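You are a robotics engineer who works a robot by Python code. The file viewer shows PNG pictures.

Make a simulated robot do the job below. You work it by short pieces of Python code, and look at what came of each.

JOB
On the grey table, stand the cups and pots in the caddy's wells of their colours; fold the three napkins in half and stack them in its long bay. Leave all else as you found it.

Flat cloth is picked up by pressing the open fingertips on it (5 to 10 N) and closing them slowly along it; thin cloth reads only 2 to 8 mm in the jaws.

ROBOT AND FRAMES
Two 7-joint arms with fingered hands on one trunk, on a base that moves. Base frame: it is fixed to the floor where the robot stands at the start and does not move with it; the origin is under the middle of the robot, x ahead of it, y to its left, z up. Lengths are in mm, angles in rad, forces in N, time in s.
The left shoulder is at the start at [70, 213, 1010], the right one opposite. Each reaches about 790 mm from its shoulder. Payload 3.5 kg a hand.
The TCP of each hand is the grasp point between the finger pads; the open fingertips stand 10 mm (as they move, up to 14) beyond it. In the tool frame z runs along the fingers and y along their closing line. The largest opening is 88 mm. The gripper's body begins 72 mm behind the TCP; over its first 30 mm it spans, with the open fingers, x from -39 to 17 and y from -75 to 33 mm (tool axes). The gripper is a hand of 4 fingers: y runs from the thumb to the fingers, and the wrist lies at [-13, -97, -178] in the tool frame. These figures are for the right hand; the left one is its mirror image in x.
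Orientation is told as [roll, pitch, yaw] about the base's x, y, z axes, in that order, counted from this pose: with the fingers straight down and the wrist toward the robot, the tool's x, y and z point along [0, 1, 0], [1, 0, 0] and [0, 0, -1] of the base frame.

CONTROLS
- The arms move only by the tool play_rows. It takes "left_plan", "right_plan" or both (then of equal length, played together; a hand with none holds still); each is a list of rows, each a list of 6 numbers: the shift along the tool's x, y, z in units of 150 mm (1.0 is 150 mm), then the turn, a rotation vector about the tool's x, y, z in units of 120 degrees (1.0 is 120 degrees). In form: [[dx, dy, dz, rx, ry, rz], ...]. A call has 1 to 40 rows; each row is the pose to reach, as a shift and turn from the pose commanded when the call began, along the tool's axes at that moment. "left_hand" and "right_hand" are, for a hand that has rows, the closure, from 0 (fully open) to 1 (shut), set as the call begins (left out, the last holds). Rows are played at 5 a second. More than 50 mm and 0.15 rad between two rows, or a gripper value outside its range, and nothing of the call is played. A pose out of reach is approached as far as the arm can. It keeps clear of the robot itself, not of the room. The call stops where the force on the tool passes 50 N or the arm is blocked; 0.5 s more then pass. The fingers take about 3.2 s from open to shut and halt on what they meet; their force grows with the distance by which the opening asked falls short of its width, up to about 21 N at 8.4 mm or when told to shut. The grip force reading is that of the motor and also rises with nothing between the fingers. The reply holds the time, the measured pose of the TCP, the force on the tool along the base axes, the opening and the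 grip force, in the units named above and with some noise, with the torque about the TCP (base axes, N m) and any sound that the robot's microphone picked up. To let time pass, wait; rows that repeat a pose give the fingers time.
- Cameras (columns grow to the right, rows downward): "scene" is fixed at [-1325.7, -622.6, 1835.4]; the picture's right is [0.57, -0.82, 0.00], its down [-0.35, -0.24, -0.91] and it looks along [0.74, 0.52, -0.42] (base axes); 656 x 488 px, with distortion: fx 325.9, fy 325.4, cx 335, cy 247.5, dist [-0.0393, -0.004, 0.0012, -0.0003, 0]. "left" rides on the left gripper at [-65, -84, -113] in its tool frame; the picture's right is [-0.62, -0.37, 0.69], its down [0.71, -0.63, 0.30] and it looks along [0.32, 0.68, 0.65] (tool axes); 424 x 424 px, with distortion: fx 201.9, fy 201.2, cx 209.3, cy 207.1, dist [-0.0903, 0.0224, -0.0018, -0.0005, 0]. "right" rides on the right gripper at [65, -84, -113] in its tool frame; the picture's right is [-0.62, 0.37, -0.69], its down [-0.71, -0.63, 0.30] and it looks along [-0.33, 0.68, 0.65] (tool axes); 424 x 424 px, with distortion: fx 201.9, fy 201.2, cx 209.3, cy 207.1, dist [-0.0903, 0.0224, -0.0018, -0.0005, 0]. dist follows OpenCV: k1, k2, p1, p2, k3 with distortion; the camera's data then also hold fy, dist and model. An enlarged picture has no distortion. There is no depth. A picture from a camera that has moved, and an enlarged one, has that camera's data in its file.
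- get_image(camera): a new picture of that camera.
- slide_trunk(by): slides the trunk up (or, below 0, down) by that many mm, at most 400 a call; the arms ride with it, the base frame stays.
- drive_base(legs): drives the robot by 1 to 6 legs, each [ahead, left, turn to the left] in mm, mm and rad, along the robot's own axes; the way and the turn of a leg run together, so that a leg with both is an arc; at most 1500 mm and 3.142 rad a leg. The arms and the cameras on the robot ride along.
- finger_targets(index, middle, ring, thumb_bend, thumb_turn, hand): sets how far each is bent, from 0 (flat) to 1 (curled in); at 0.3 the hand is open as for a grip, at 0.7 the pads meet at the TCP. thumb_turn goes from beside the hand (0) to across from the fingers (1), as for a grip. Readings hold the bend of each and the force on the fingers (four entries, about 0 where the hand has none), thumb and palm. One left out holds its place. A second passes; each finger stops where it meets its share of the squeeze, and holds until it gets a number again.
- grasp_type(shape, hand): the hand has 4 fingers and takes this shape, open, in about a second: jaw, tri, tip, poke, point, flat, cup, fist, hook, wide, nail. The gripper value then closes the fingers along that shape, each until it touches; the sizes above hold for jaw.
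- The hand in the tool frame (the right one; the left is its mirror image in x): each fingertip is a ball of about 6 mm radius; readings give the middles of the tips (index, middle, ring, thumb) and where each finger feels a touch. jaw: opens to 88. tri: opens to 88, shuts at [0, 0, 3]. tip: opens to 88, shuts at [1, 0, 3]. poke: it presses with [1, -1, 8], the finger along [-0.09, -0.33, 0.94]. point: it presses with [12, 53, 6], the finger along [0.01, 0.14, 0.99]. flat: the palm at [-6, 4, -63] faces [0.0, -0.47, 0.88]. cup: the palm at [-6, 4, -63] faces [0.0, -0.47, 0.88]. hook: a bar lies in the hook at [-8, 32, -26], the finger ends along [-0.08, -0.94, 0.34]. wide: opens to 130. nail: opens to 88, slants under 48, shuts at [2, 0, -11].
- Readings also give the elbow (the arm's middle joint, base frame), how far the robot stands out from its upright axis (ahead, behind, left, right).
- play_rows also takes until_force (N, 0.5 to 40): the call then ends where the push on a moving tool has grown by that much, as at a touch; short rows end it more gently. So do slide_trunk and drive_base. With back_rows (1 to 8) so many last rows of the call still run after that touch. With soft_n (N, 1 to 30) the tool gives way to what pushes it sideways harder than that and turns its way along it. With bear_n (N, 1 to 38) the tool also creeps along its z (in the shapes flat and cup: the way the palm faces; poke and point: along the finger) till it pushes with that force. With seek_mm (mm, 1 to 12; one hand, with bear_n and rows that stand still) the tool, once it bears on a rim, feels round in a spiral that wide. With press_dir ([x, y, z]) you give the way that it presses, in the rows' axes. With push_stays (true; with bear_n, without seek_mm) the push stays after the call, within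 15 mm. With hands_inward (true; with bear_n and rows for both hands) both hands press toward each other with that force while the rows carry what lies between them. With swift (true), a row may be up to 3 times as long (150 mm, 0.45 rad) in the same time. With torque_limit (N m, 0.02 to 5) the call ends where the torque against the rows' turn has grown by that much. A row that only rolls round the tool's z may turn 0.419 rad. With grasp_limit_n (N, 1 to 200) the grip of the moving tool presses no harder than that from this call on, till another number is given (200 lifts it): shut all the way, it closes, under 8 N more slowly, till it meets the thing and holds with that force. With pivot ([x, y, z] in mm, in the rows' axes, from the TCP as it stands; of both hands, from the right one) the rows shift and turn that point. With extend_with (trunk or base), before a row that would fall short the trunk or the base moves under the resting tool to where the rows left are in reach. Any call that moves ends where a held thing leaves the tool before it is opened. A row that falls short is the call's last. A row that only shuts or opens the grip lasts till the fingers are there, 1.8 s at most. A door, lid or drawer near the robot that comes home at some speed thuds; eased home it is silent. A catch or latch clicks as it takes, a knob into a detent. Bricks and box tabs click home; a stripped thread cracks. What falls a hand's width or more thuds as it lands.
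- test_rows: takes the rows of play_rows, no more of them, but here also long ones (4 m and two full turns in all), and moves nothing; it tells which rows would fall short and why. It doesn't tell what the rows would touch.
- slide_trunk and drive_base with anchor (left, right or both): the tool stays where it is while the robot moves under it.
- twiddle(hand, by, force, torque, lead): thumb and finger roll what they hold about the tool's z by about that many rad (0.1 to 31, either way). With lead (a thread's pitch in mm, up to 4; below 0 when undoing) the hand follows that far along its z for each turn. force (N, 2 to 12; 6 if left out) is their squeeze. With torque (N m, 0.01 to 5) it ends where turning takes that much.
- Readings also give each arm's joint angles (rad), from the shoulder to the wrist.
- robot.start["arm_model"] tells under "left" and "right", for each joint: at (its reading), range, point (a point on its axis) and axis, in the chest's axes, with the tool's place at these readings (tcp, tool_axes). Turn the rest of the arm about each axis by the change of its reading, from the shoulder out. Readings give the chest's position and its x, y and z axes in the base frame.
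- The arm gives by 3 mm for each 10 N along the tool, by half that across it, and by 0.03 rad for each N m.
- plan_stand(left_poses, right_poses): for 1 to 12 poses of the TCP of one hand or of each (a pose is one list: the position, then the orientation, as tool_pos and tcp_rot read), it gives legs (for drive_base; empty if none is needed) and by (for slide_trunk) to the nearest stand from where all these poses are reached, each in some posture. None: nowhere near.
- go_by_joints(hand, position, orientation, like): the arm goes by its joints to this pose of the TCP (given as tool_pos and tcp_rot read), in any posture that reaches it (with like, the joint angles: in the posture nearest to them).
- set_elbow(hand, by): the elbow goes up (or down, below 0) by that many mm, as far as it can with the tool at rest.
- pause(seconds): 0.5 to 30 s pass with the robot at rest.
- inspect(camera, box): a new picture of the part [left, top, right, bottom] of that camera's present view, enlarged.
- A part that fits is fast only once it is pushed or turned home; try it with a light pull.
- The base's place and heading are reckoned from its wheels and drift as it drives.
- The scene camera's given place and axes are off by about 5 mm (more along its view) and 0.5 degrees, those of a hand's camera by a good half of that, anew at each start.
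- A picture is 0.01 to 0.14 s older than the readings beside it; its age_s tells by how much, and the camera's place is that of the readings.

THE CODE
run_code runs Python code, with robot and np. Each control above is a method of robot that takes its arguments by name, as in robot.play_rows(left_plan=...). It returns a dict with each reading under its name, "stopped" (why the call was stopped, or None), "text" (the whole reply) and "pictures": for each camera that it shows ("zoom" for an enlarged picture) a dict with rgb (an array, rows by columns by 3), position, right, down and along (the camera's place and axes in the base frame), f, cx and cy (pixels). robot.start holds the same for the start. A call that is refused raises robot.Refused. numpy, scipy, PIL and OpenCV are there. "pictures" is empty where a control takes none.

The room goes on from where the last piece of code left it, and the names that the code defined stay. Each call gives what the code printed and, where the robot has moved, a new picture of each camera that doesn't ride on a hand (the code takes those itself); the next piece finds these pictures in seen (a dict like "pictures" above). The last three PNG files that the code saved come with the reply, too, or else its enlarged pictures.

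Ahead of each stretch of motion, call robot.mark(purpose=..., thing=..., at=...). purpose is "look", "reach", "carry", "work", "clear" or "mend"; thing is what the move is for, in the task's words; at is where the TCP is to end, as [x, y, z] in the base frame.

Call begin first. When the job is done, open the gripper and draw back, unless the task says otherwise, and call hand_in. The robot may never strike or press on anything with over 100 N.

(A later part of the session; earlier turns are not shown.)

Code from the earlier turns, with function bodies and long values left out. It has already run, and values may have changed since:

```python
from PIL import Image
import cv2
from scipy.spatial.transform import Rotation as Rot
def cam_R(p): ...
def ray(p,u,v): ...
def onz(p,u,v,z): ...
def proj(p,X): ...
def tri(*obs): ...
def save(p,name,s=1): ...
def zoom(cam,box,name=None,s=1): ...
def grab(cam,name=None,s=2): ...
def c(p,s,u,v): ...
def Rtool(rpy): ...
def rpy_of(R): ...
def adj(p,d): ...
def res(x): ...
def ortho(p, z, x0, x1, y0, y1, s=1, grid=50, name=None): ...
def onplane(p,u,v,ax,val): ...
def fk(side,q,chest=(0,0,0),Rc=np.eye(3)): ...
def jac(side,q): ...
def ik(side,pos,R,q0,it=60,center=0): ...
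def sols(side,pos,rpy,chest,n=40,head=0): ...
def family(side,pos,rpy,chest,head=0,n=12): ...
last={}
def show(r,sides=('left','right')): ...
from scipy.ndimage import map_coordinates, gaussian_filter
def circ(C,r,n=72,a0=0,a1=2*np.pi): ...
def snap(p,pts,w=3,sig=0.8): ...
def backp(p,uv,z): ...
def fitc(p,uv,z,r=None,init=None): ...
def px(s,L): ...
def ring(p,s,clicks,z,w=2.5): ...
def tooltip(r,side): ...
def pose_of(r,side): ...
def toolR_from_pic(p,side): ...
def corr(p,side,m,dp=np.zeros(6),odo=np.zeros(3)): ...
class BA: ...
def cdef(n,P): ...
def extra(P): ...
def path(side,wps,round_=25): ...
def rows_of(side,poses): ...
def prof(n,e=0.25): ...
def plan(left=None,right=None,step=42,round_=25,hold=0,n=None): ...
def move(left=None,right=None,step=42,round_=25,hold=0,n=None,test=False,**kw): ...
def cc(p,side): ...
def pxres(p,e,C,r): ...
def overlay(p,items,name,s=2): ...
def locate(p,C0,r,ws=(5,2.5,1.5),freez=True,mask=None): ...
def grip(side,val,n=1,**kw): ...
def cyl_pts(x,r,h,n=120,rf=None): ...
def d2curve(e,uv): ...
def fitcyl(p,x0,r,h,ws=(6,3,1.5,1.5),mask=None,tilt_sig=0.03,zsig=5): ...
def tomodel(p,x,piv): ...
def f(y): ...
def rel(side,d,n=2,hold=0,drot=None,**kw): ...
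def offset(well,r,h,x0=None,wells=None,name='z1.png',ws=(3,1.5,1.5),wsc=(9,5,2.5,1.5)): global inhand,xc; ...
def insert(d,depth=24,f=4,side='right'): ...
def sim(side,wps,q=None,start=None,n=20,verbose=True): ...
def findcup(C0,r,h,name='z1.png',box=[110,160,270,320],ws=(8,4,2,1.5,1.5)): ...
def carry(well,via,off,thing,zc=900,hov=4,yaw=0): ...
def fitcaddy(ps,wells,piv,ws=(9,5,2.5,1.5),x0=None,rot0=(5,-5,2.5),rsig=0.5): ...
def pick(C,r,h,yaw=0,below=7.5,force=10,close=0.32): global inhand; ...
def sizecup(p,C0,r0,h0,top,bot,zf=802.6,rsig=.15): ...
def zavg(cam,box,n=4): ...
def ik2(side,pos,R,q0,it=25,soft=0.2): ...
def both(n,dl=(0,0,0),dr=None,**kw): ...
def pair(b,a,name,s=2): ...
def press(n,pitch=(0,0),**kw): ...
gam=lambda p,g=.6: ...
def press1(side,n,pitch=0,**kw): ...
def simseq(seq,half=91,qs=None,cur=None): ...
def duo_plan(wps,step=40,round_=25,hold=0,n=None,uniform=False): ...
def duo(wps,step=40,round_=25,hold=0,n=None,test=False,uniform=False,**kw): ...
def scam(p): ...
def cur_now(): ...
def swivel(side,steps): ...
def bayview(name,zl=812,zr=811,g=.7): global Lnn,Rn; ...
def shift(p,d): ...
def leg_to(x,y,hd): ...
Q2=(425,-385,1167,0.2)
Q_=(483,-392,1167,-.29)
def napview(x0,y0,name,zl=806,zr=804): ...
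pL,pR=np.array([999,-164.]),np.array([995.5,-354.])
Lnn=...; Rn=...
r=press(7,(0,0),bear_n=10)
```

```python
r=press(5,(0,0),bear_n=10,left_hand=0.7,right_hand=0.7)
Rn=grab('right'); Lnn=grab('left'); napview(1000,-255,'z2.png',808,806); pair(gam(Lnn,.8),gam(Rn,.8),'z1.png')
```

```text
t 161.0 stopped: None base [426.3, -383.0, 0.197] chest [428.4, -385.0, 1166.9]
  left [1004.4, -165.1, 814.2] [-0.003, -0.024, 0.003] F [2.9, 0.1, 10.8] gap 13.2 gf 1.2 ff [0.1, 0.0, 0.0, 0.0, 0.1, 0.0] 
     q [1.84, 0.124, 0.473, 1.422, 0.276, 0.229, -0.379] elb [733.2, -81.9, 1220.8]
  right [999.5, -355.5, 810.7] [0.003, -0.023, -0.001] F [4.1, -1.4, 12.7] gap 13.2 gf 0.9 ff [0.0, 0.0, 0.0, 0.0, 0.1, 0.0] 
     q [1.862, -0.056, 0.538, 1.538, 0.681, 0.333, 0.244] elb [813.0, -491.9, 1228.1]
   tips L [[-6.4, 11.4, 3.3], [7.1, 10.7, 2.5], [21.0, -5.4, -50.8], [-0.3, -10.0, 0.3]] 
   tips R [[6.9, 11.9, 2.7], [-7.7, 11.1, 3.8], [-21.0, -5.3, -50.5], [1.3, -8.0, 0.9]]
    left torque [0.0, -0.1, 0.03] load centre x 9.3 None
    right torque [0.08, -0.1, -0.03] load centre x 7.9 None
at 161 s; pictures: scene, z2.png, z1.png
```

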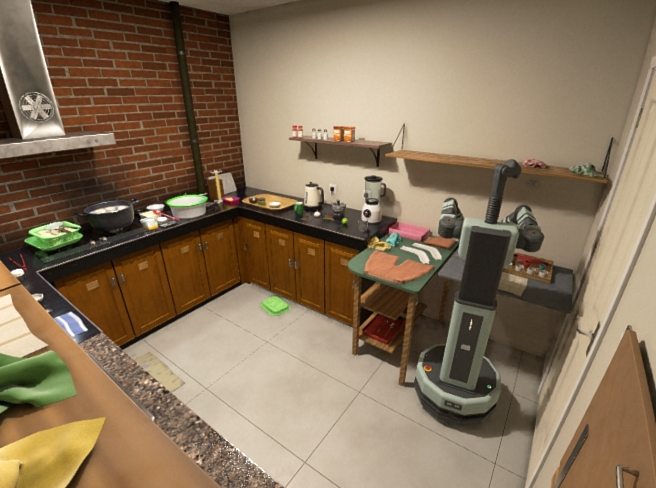

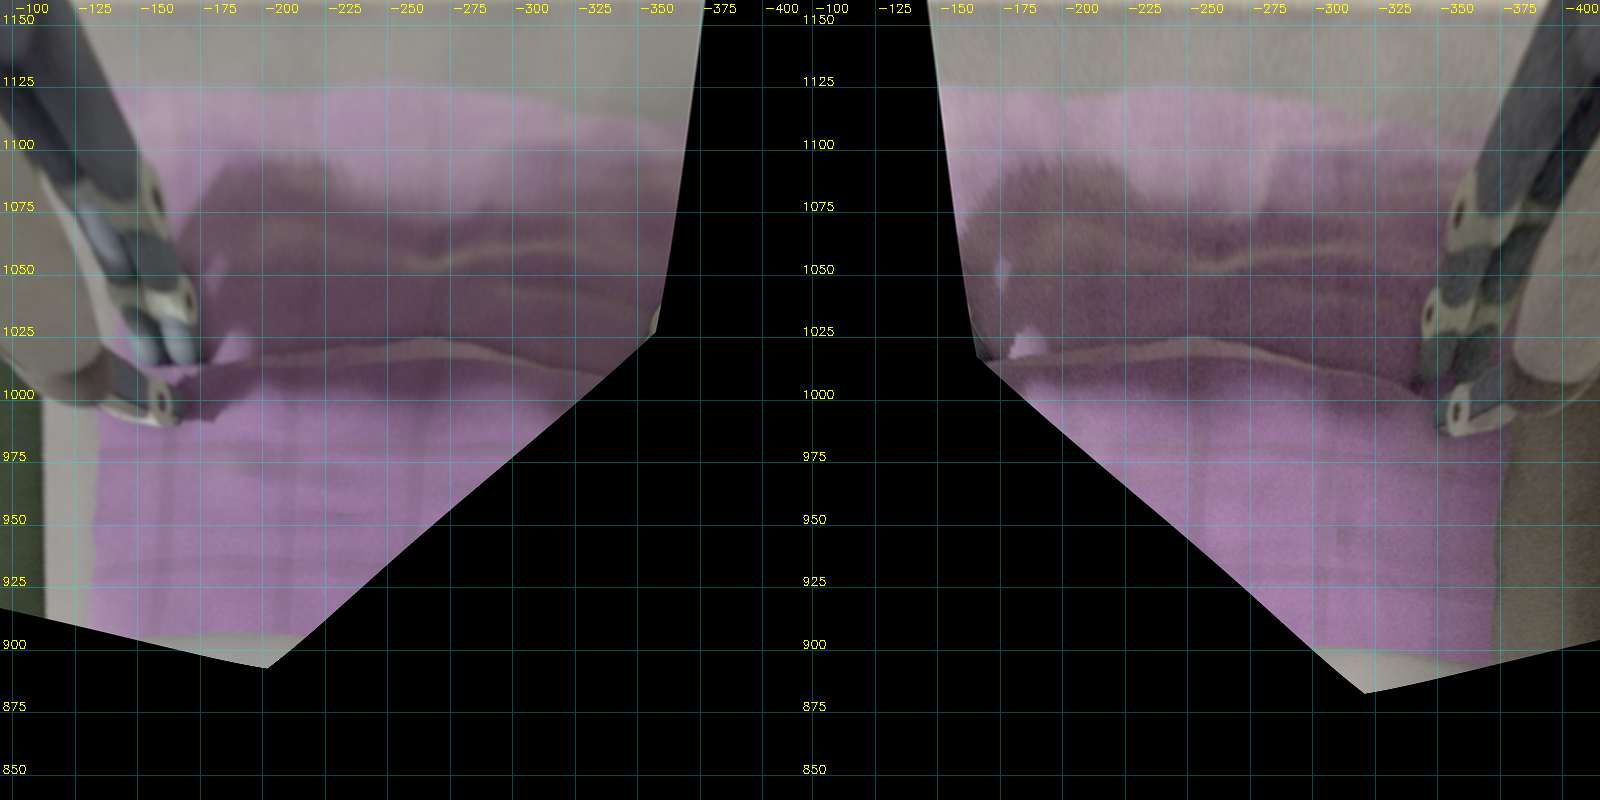

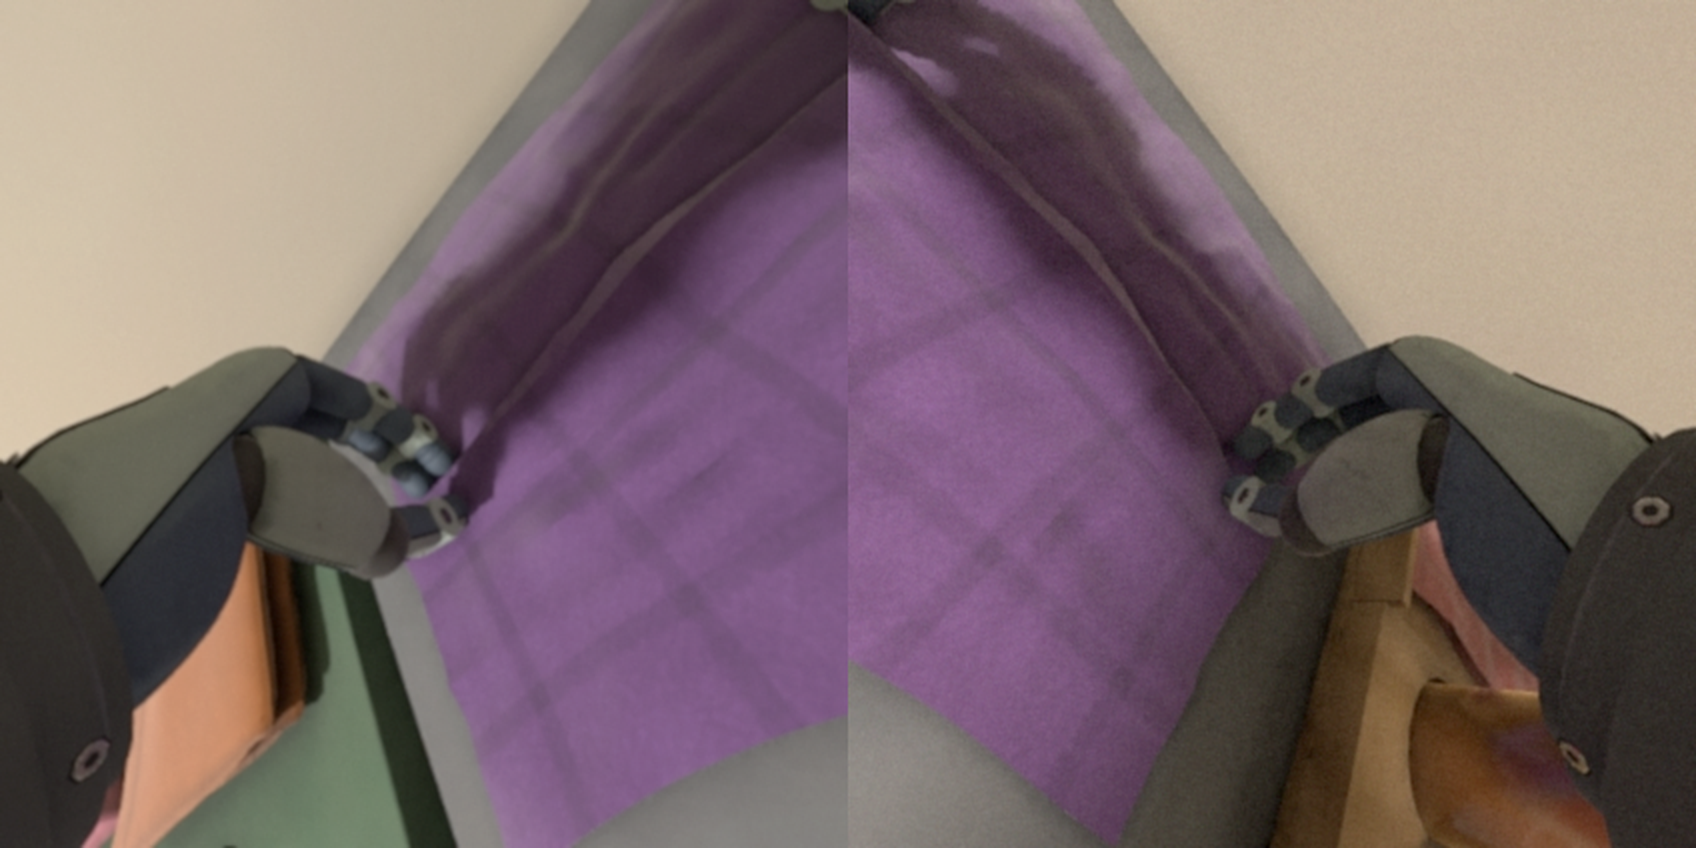

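```python
def enh(im):
    g=im.astype(float).mean(2); l=np.log(g+5); h=l-gaussian_filter(l,14); return np.clip(128+gaussian_filter(h,1.2)*1300,0,255).astype(np.uint8)
Lz=cc(zavg('left',[150,0,424,274],4),'left'); Rz=cc(zavg('right',[0,0,274,274],4),'right')
a2=ortho(Lz,808,940,1160,-400,-110,2.8,0); a1=ortho(Rz,806,940,1160,-400,-110,2.8,0)
ims=[]
for a_ in (a2,a1):
    e=cv2.cvtColor(enh(a_),cv2.COLOR_GRAY2RGB)
    for x in range(950,1161,25): cv2.line(e,(0,int((1160-x)*2.8)),(25,int((1160-x)*2.8)),(255,255,0),1); cv2.putText(e,str(x),(2,int((1160-x)*2.8)-2),0,.45,(255,255,0),1)
    for y in range(-400,-110,25): cv2.putText(e,str(y),(int((-110-y)*2.8),12),0,.4,(255,255,0),1)
    ims.append(e)
Image.fromarray(np.vstack([np.hstack(ims),np.hstack([gam({'rgb':a2})['rgb'],gam({'rgb':a1})['rgb']])])).save('z1.png')
```

```text
at 161 s; pictures: z1.png
```

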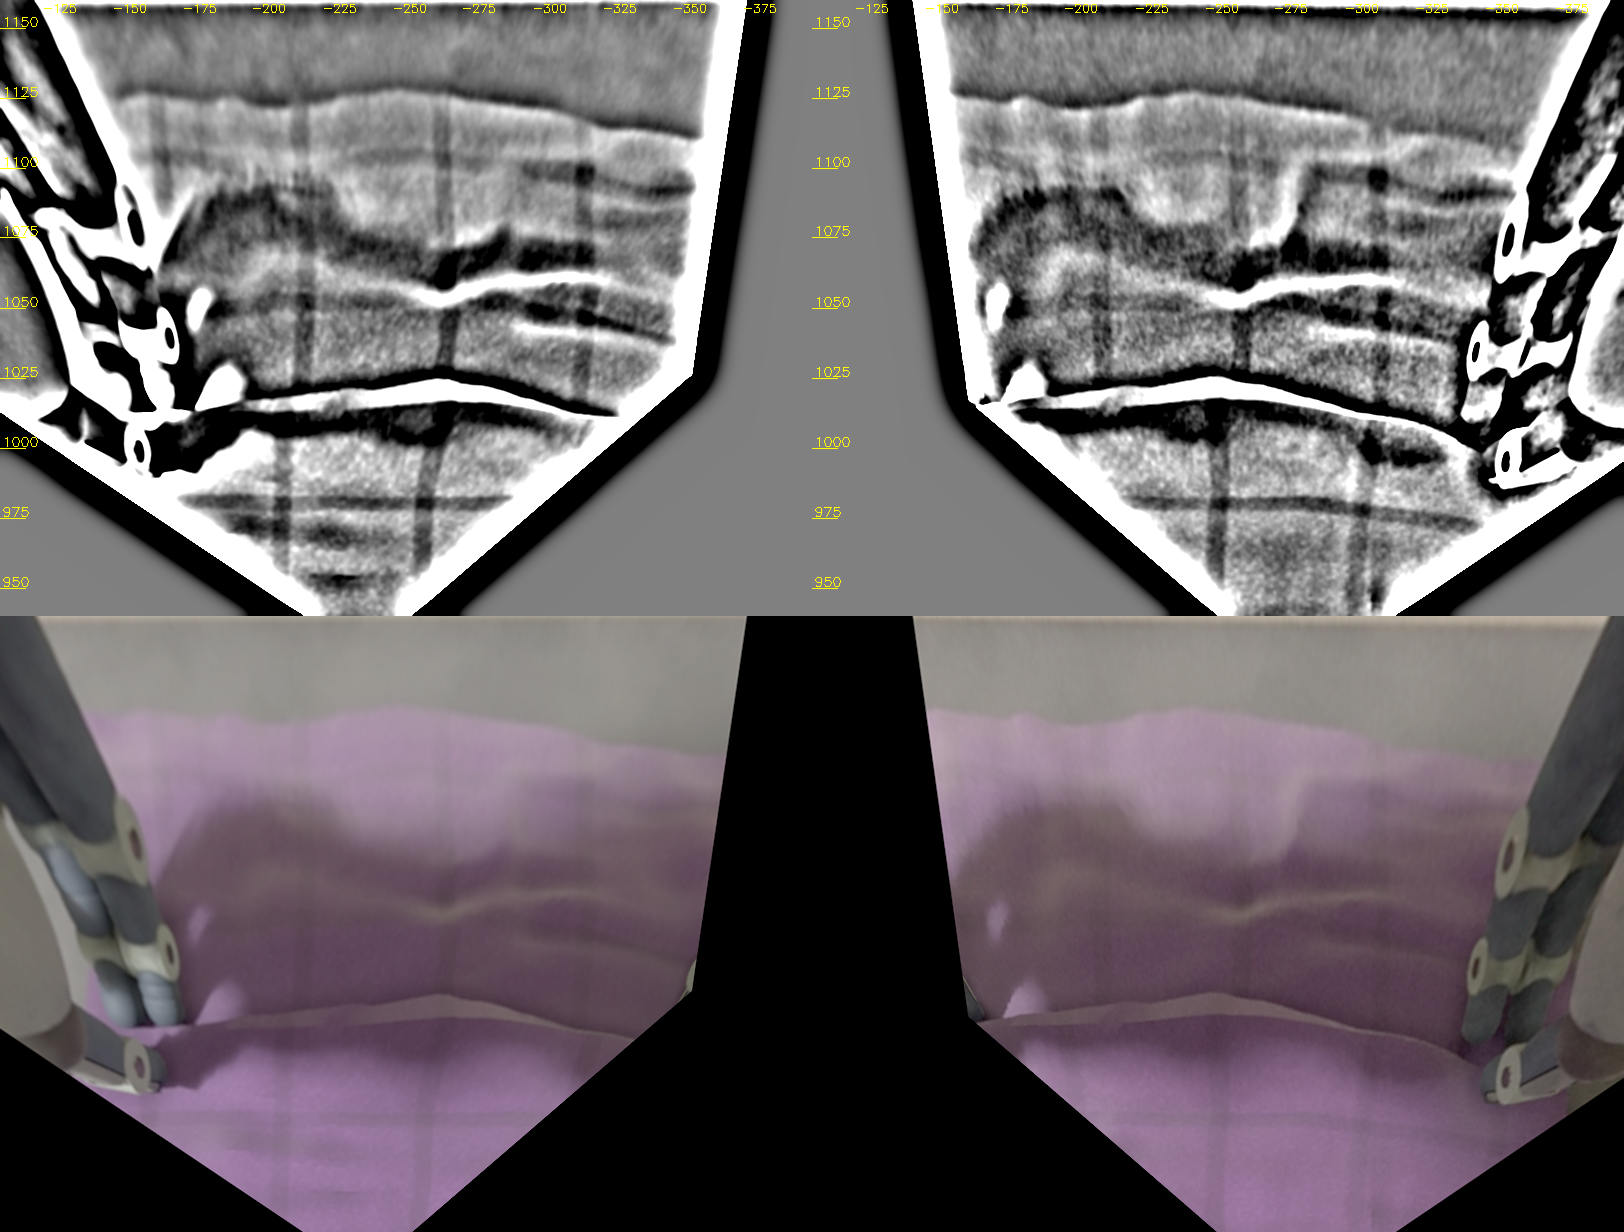

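```python
r=press(5,(0,0),bear_n=9,left_hand=1.0,right_hand=1.0)
Rn=grab('right'); Lnn=grab('left'); napview(1000,-255,'z2.png',808,806)
a=zoom('right',[120,160,280,320]); b=zoom('left',[144,160,304,320]); pair(gam(b),gam(a),'z1.png')
```

```text
t 162.4 stopped: stopped in row 4 (right hand): the held thing left the tool; the commanded pose is now the measured one base [426.2, -383.0, 0.197] chest [429.3, -384.6, 1166.7]
  left [1003.4, -165.8, 815.4] [-0.003, -0.018, 0.0] F [-0.7, -1.3, 4.5] gap 4.3 gf 20.9 ff [0.0, 0.0, 0.0, 0.0, 0.1, 0.0] 
     q [1.848, 0.122, 0.473, 1.429, 0.281, 0.222, -0.377] elb [732.1, -83.1, 1222.9]
  right [999.0, -355.1, 810.9] [0.005, -0.021, 0.0] F [-0.3, -0.2, 3.2] gap 0.0 gf 0.1 ff [0.0, 0.0, 0.1, 0.0, 0.1, 0.0] 
     q [1.868, -0.054, 0.538, 1.545, 0.681, 0.335, 0.248] elb [812.9, -492.9, 1229.0]
   tips L [[-7.0, 5.7, 3.5], [5.9, 4.9, 0.8], [20.7, -4.4, -54.8], [0.2, -3.4, 0.5]] 
   tips R [[7.1, 10.3, 2.7], [-8.0, 0.3, 2.2], [-21.2, -5.1, -47.0], [2.0, 0.7, 0.8]]
    left torque [0.0, 0.07, 0.02] load centre x -15.6 None
    right torque [0.04, 0.07, 0.03] load centre x -21.9 None
at 164 s; pictures: scene, z2.png, z1.png
```

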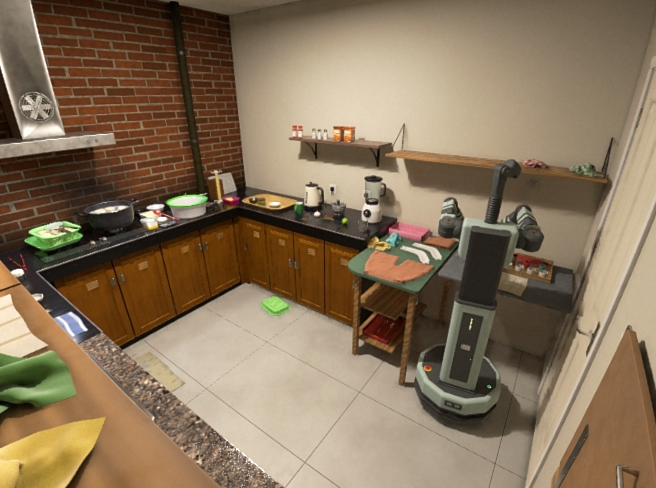

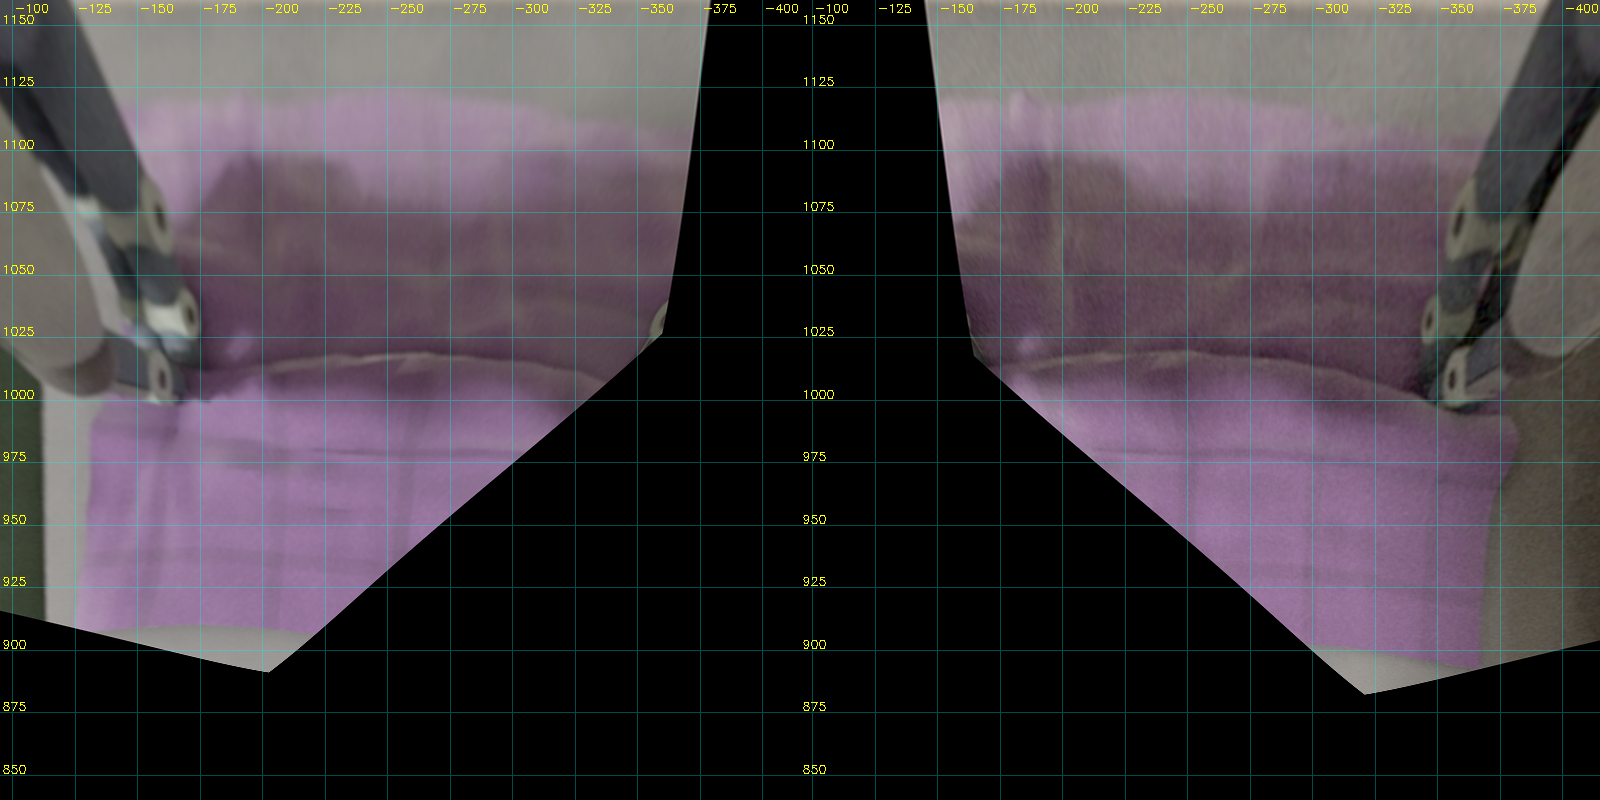

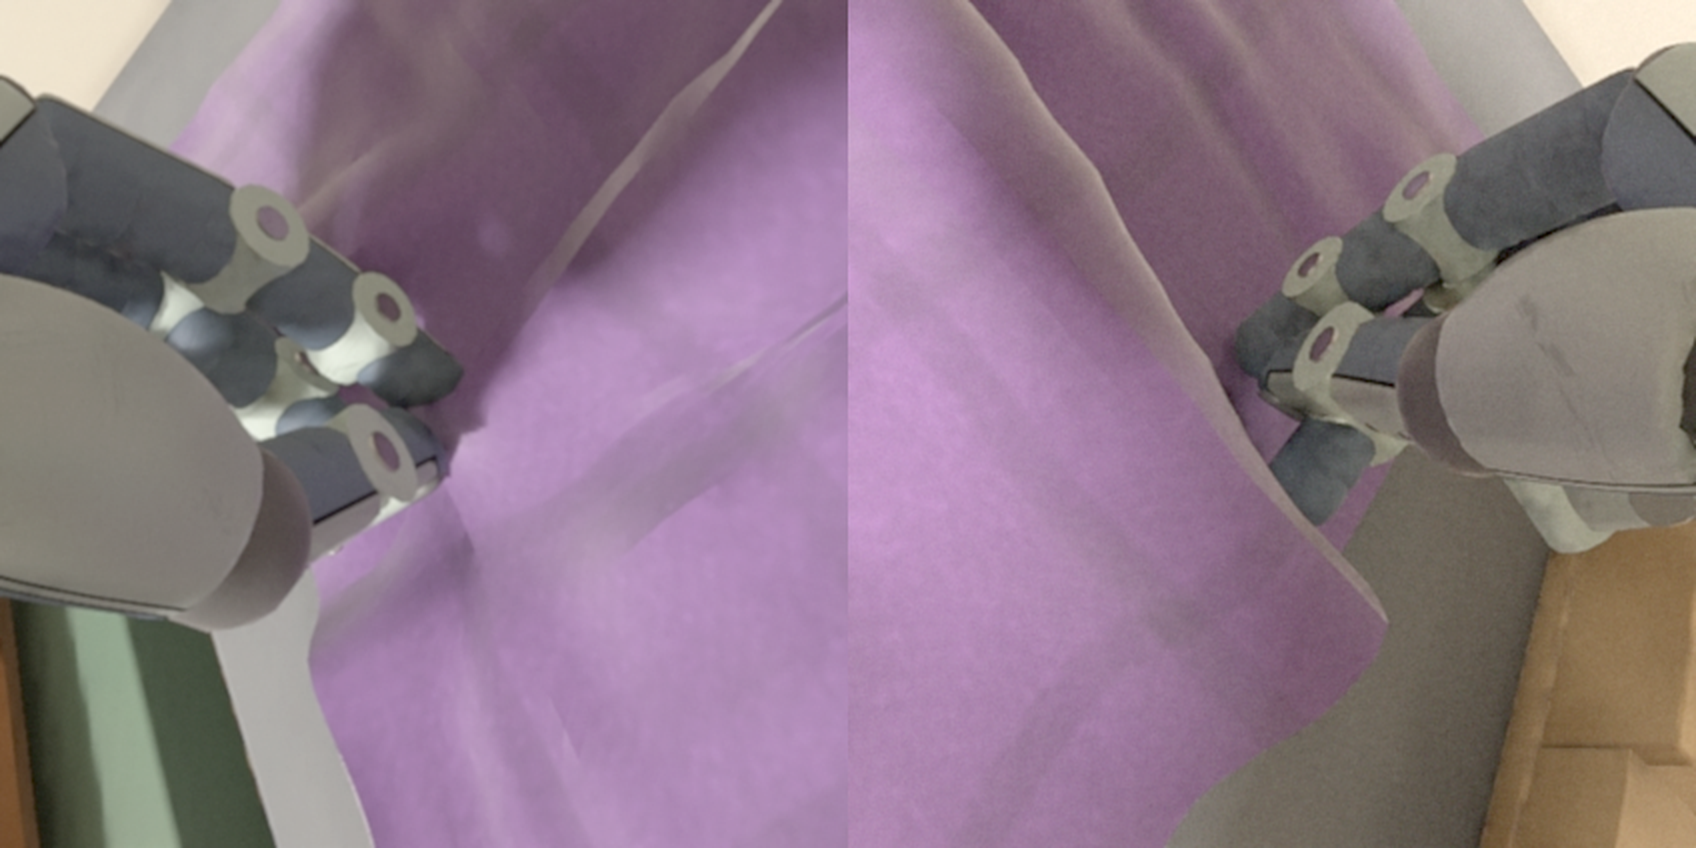

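```python
robot.mark(purpose='mend',thing='purple napkin',at=[992,-352,812])
r=move(right=[((1001,-355,832),None),((994,-352,836),(0,-.01,0))],n=8,round_=5,right_hand=0.45)
Rn=grab('right'); Lnn=grab('left'); napview(1000,-255,'z2.png',808,806); a=zoom('right',[40,120,280,360]); save(gam(a),'z1.png',2)
```

```text
t 165.7 stopped: None base [426.3, -383.0, 0.197] chest [429.7, -384.6, 1166.9]
  right [994.9, -352.0, 835.6] [0.0, -0.012, 0.0] F [0.0, 0.3, 0.3] gap 50.9 gf 0.1 ff [0.0, 0.0, 0.0, 0.0, 0.1, 0.1] 
     q [1.937, -0.051, 0.567, 1.595, 0.712, 0.295, 0.264] elb [807.9, -494.0, 1250.0]
at 166 s; pictures: scene, z2.png, z1.png
```

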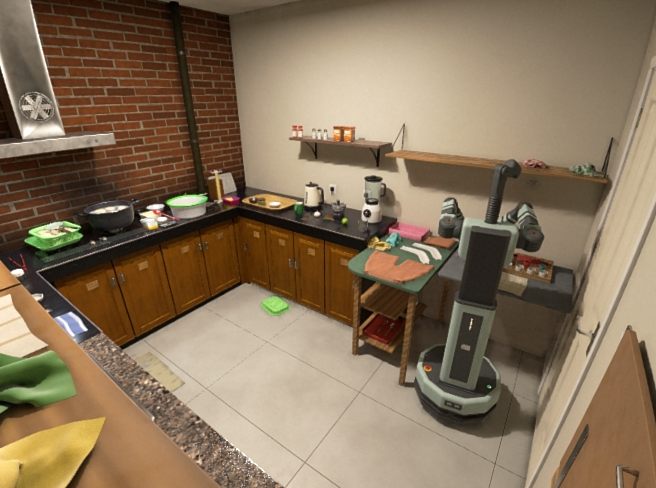

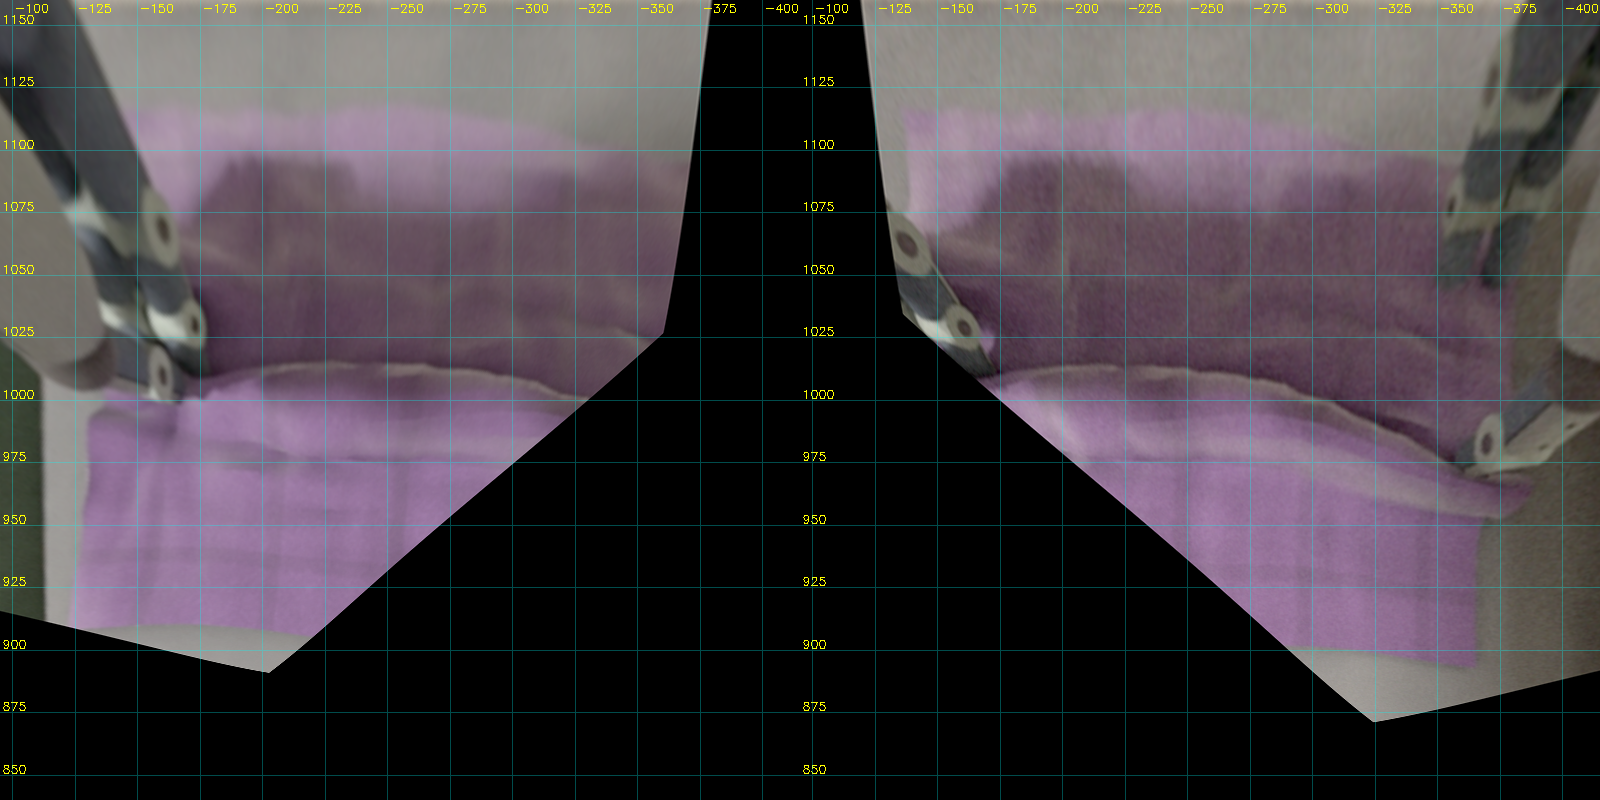

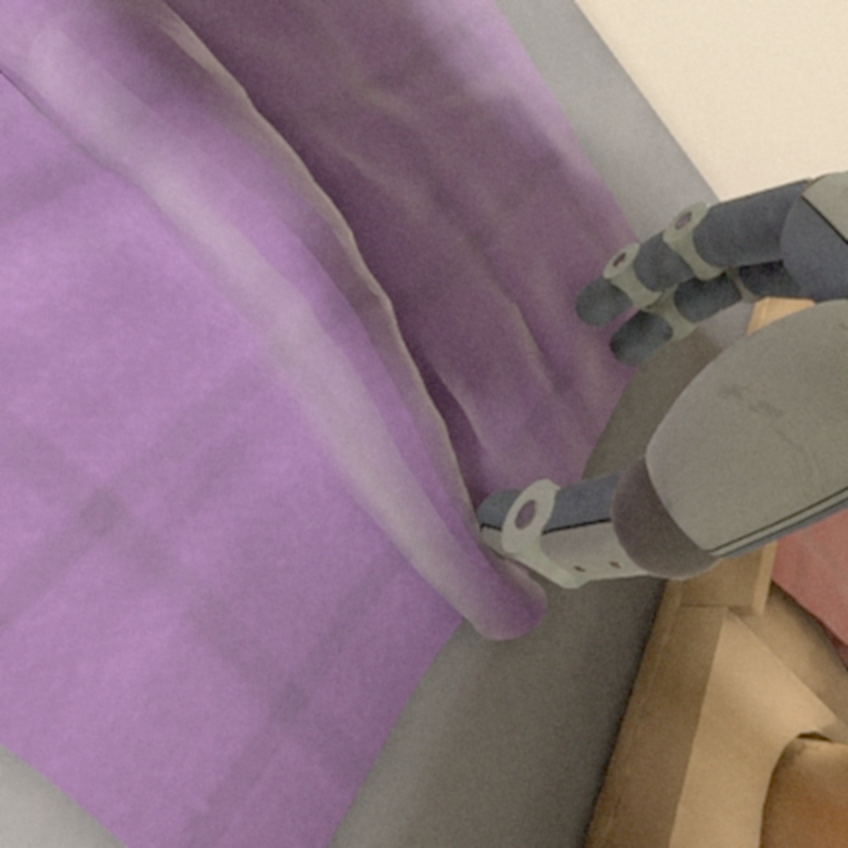

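```python
r=move(right=[((1028,-350,834),(0,-.005,0)),((1030,-350,817),None)],step=16,round_=8)
p0,Rm0=pose_of(last,'right')
rows=[[0]*6]*3+[[float(v) for v in np.r_[Rm0.T@np.array([d,0,0])/150,0,0,0]] for d in (6,13,20,27,33,36)]
show(robot.play_rows(right_plan=rows,bear_n=4),['right'])
Rn=grab('right'); Lnn=grab('left'); napview(1000,-255,'z2.png',808,806); pair(gam(Lnn,.8),gam(Rn,.8),'z1.png')
```

```text
t 167.4 stopped: None base [426.3, -383.0, 0.197] chest [429.8, -384.4, 1166.9]
  right [1029.8, -348.8, 816.4] [-0.005, -0.005, -0.002] F [0.2, 0.2, 0.4] gap 50.9 gf 0.2 ff [0.1, 0.1, 0.0, 0.1, 0.1, 0.0] 
     q [1.843, -0.072, 0.522, 1.386, 0.649, 0.213, 0.162] elb [813.0, -487.9, 1222.0]
t 169.7 stopped: None base [426.3, -382.9, 0.197] chest [429.0, -384.5, 1166.7]
  right [1065.9, -347.8, 811.2] [0.002, -0.005, 0.002] F [-2.3, 0.5, 3.7] gap 49.2 gf 0.1 ff [0.1, 0.0, 0.1, 0.0, 0.0, 0.0] 
     q [1.77, -0.084, 0.482, 1.182, 0.588, 0.11, 0.073] elb [816.0, -485.0, 1200.0]
at 170 s; pictures: scene, z2.png, z1.png
```

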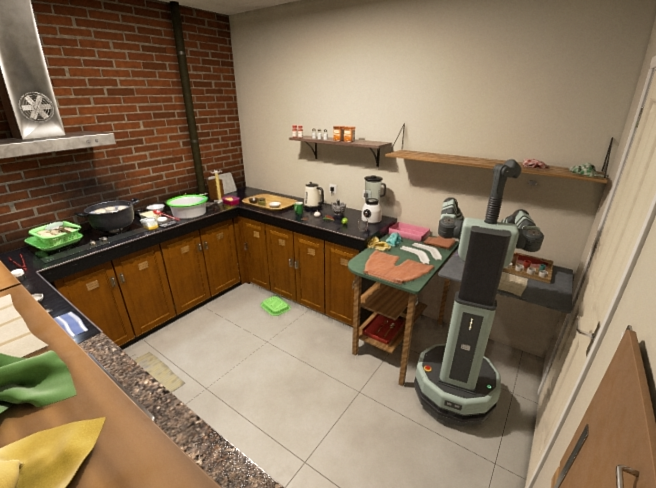

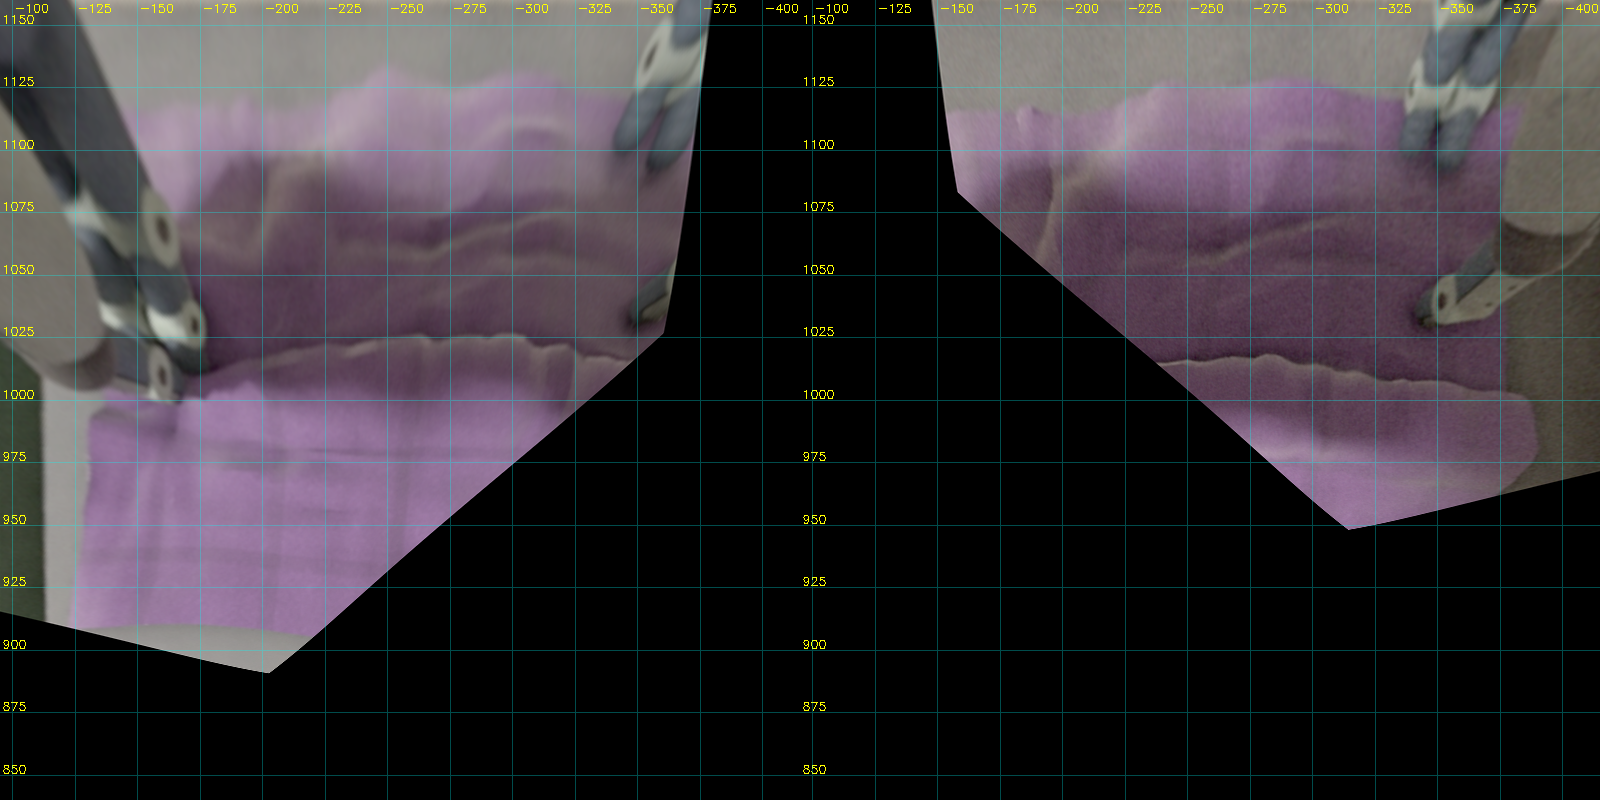

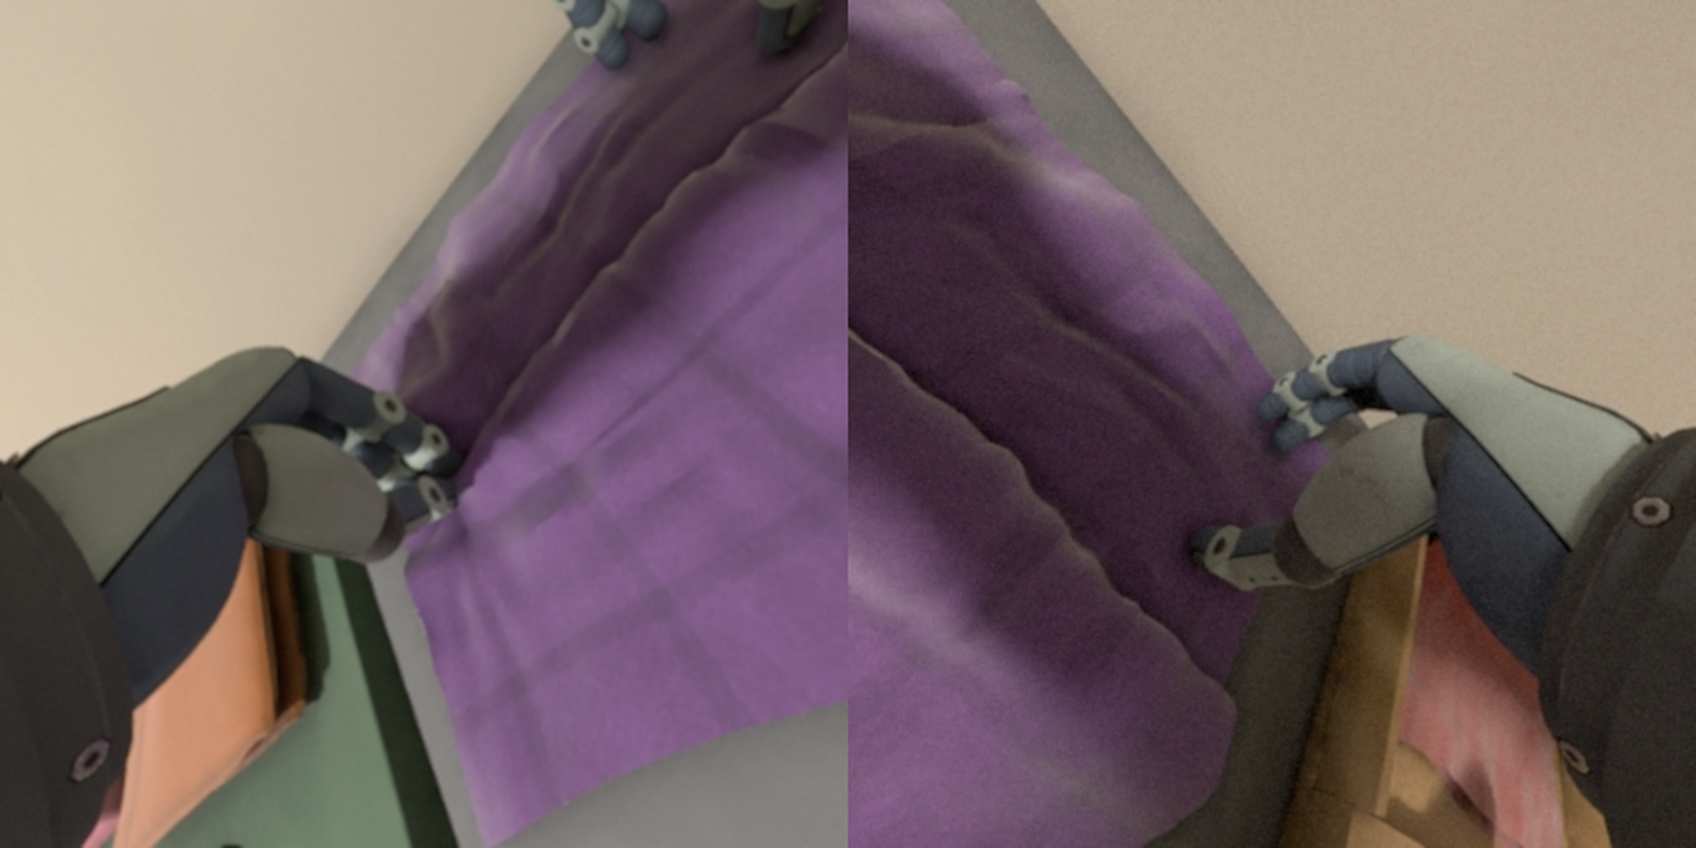

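```python
r=move(right=[((1066,-348,842),None),((1007,-344,846),(0,-.012,0)),((1007,-344,819),None)],step=22,round_=10,right_hand=0.42)
r=press1('right',7,bear_n=10)
Rn=grab('right'); Lnn=grab('left'); napview(1000,-255,'z2.png',808,806); a=zoom('right',[40,120,280,360]); save(gam(a),'z1.png',2)
```

```text
t 172.1 stopped: None base [426.3, -383.0, 0.197] chest [429.6, -384.6, 1166.6]
  right [1006.8, -344.9, 818.3] [-0.005, -0.007, 0.0] F [0.2, 0.2, 0.2] gap 50.4 gf 0.1 ff [0.0, 0.0, 0.1, 0.1, 0.0, 0.0] 
     q [1.876, -0.087, 0.536, 1.487, 0.681, 0.26, 0.237] elb [809.7, -484.2, 1231.0]
t 174.0 stopped: None base [426.3, -383.0, 0.197] chest [428.3, -385.0, 1167.0]
  right [1008.4, -344.7, 811.2] [-0.003, -0.007, -0.002] F [0.1, -1.0, 10.4] gap 51.8 gf 0.1 ff [0.0, 0.0, 0.0, 0.0, 0.1, 0.0] 
     q [1.852, -0.093, 0.527, 1.457, 0.672, 0.258, 0.229] elb [811.1, -482.0, 1224.0]
   tips [[6.7, 31.8, 3.3], [-7.4, 31.2, 3.2], [-21.2, -5.1, -47.0], [-1.1, -31.9, 3.2]] torque [-0.01, 0.21, 0.03] load centre x -20.2
at 174 s; pictures: scene, z2.png, z1.png
```

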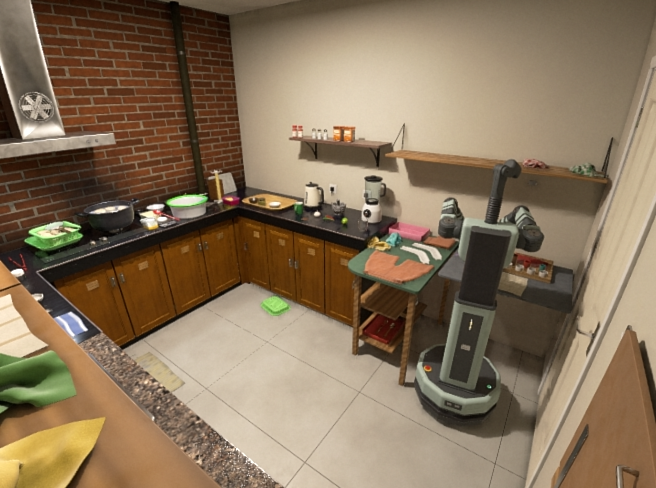

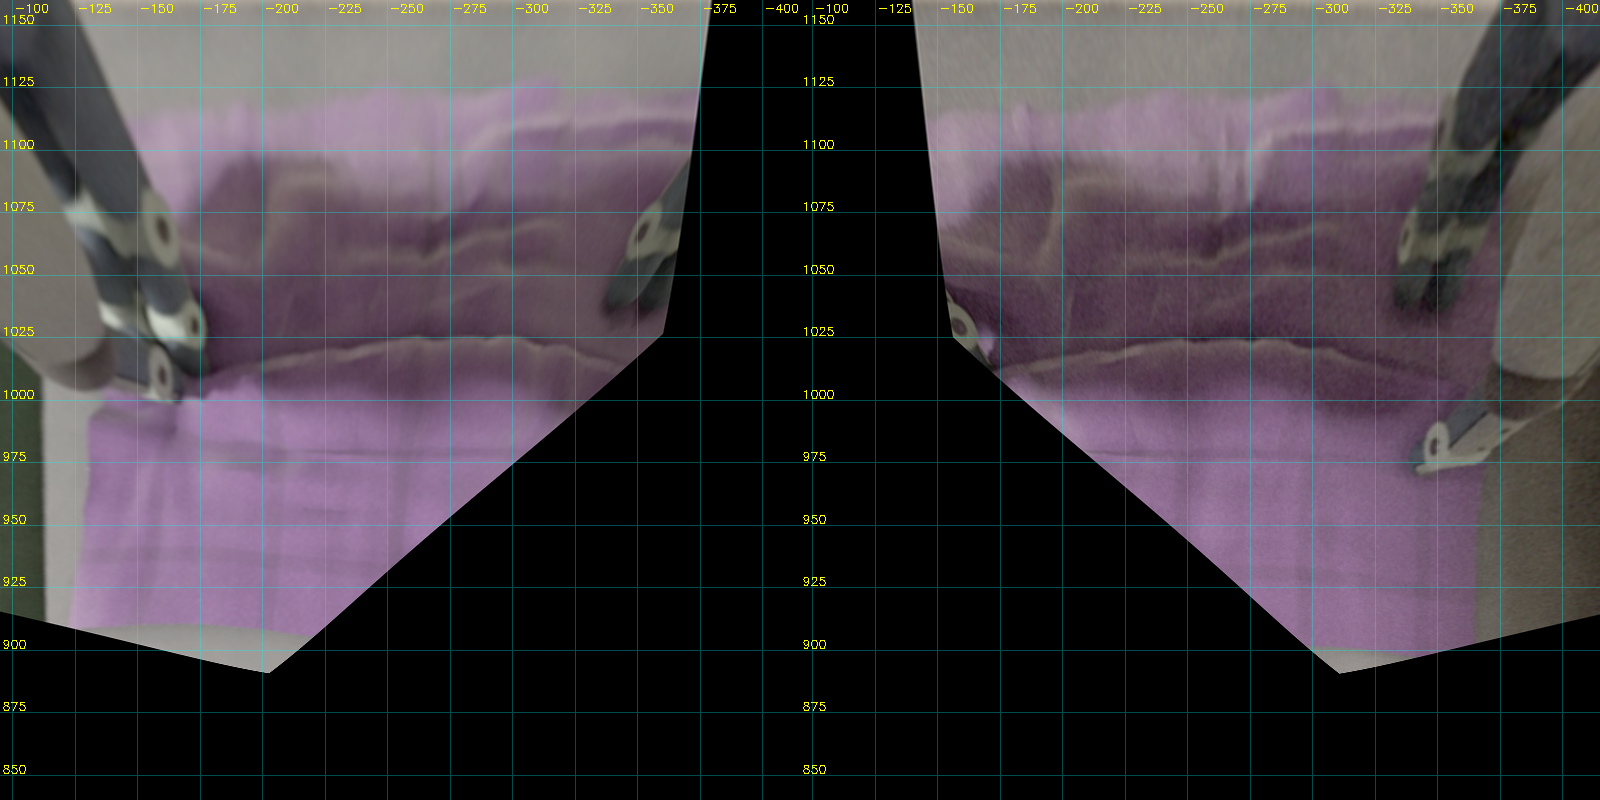

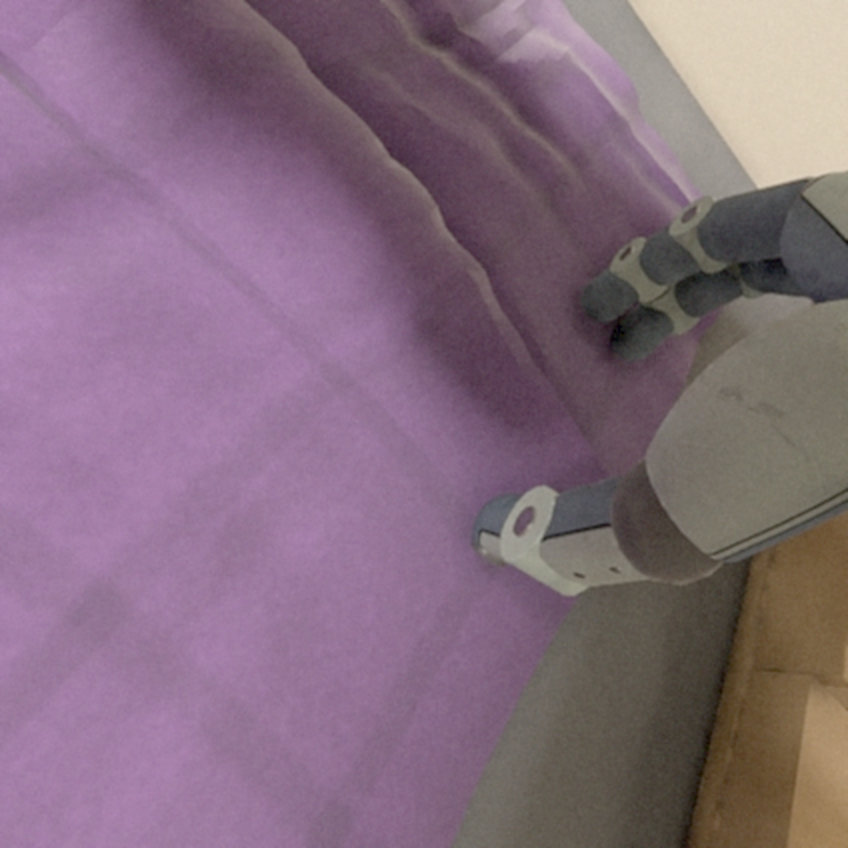

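```python
r=press1('right',5,pitch=0.003,bear_n=10,right_hand=0.68)
Rn=grab('right'); Lnn=grab('left'); napview(1000,-255,'z2.png',808,806); a=zoom('right',[120,160,280,320]); save(gam(a),'z1.png',2)
```

```text
t 175.5 stopped: None base [426.3, -382.9, 0.197] chest [428.8, -384.5, 1167.1]
  right [1009.1, -344.6, 809.4] [-0.004, -0.014, -0.002] F [2.3, 0.2, 7.9] gap 17.0 gf 5.0 ff [0.1, 0.0, 0.1, 0.1, 0.0, 0.1] 
     q [1.848, -0.094, 0.524, 1.459, 0.672, 0.271, 0.234] elb [810.8, -482.0, 1223.1]
   tips [[5.6, 9.8, 2.1], [-8.7, 8.0, 1.3], [-21.4, -6.4, -50.3], [1.0, -6.7, -0.7]] torque [-0.01, -0.03, 0.01] load centre x 3.8
at 176 s; pictures: scene, z2.png, z1.png
```

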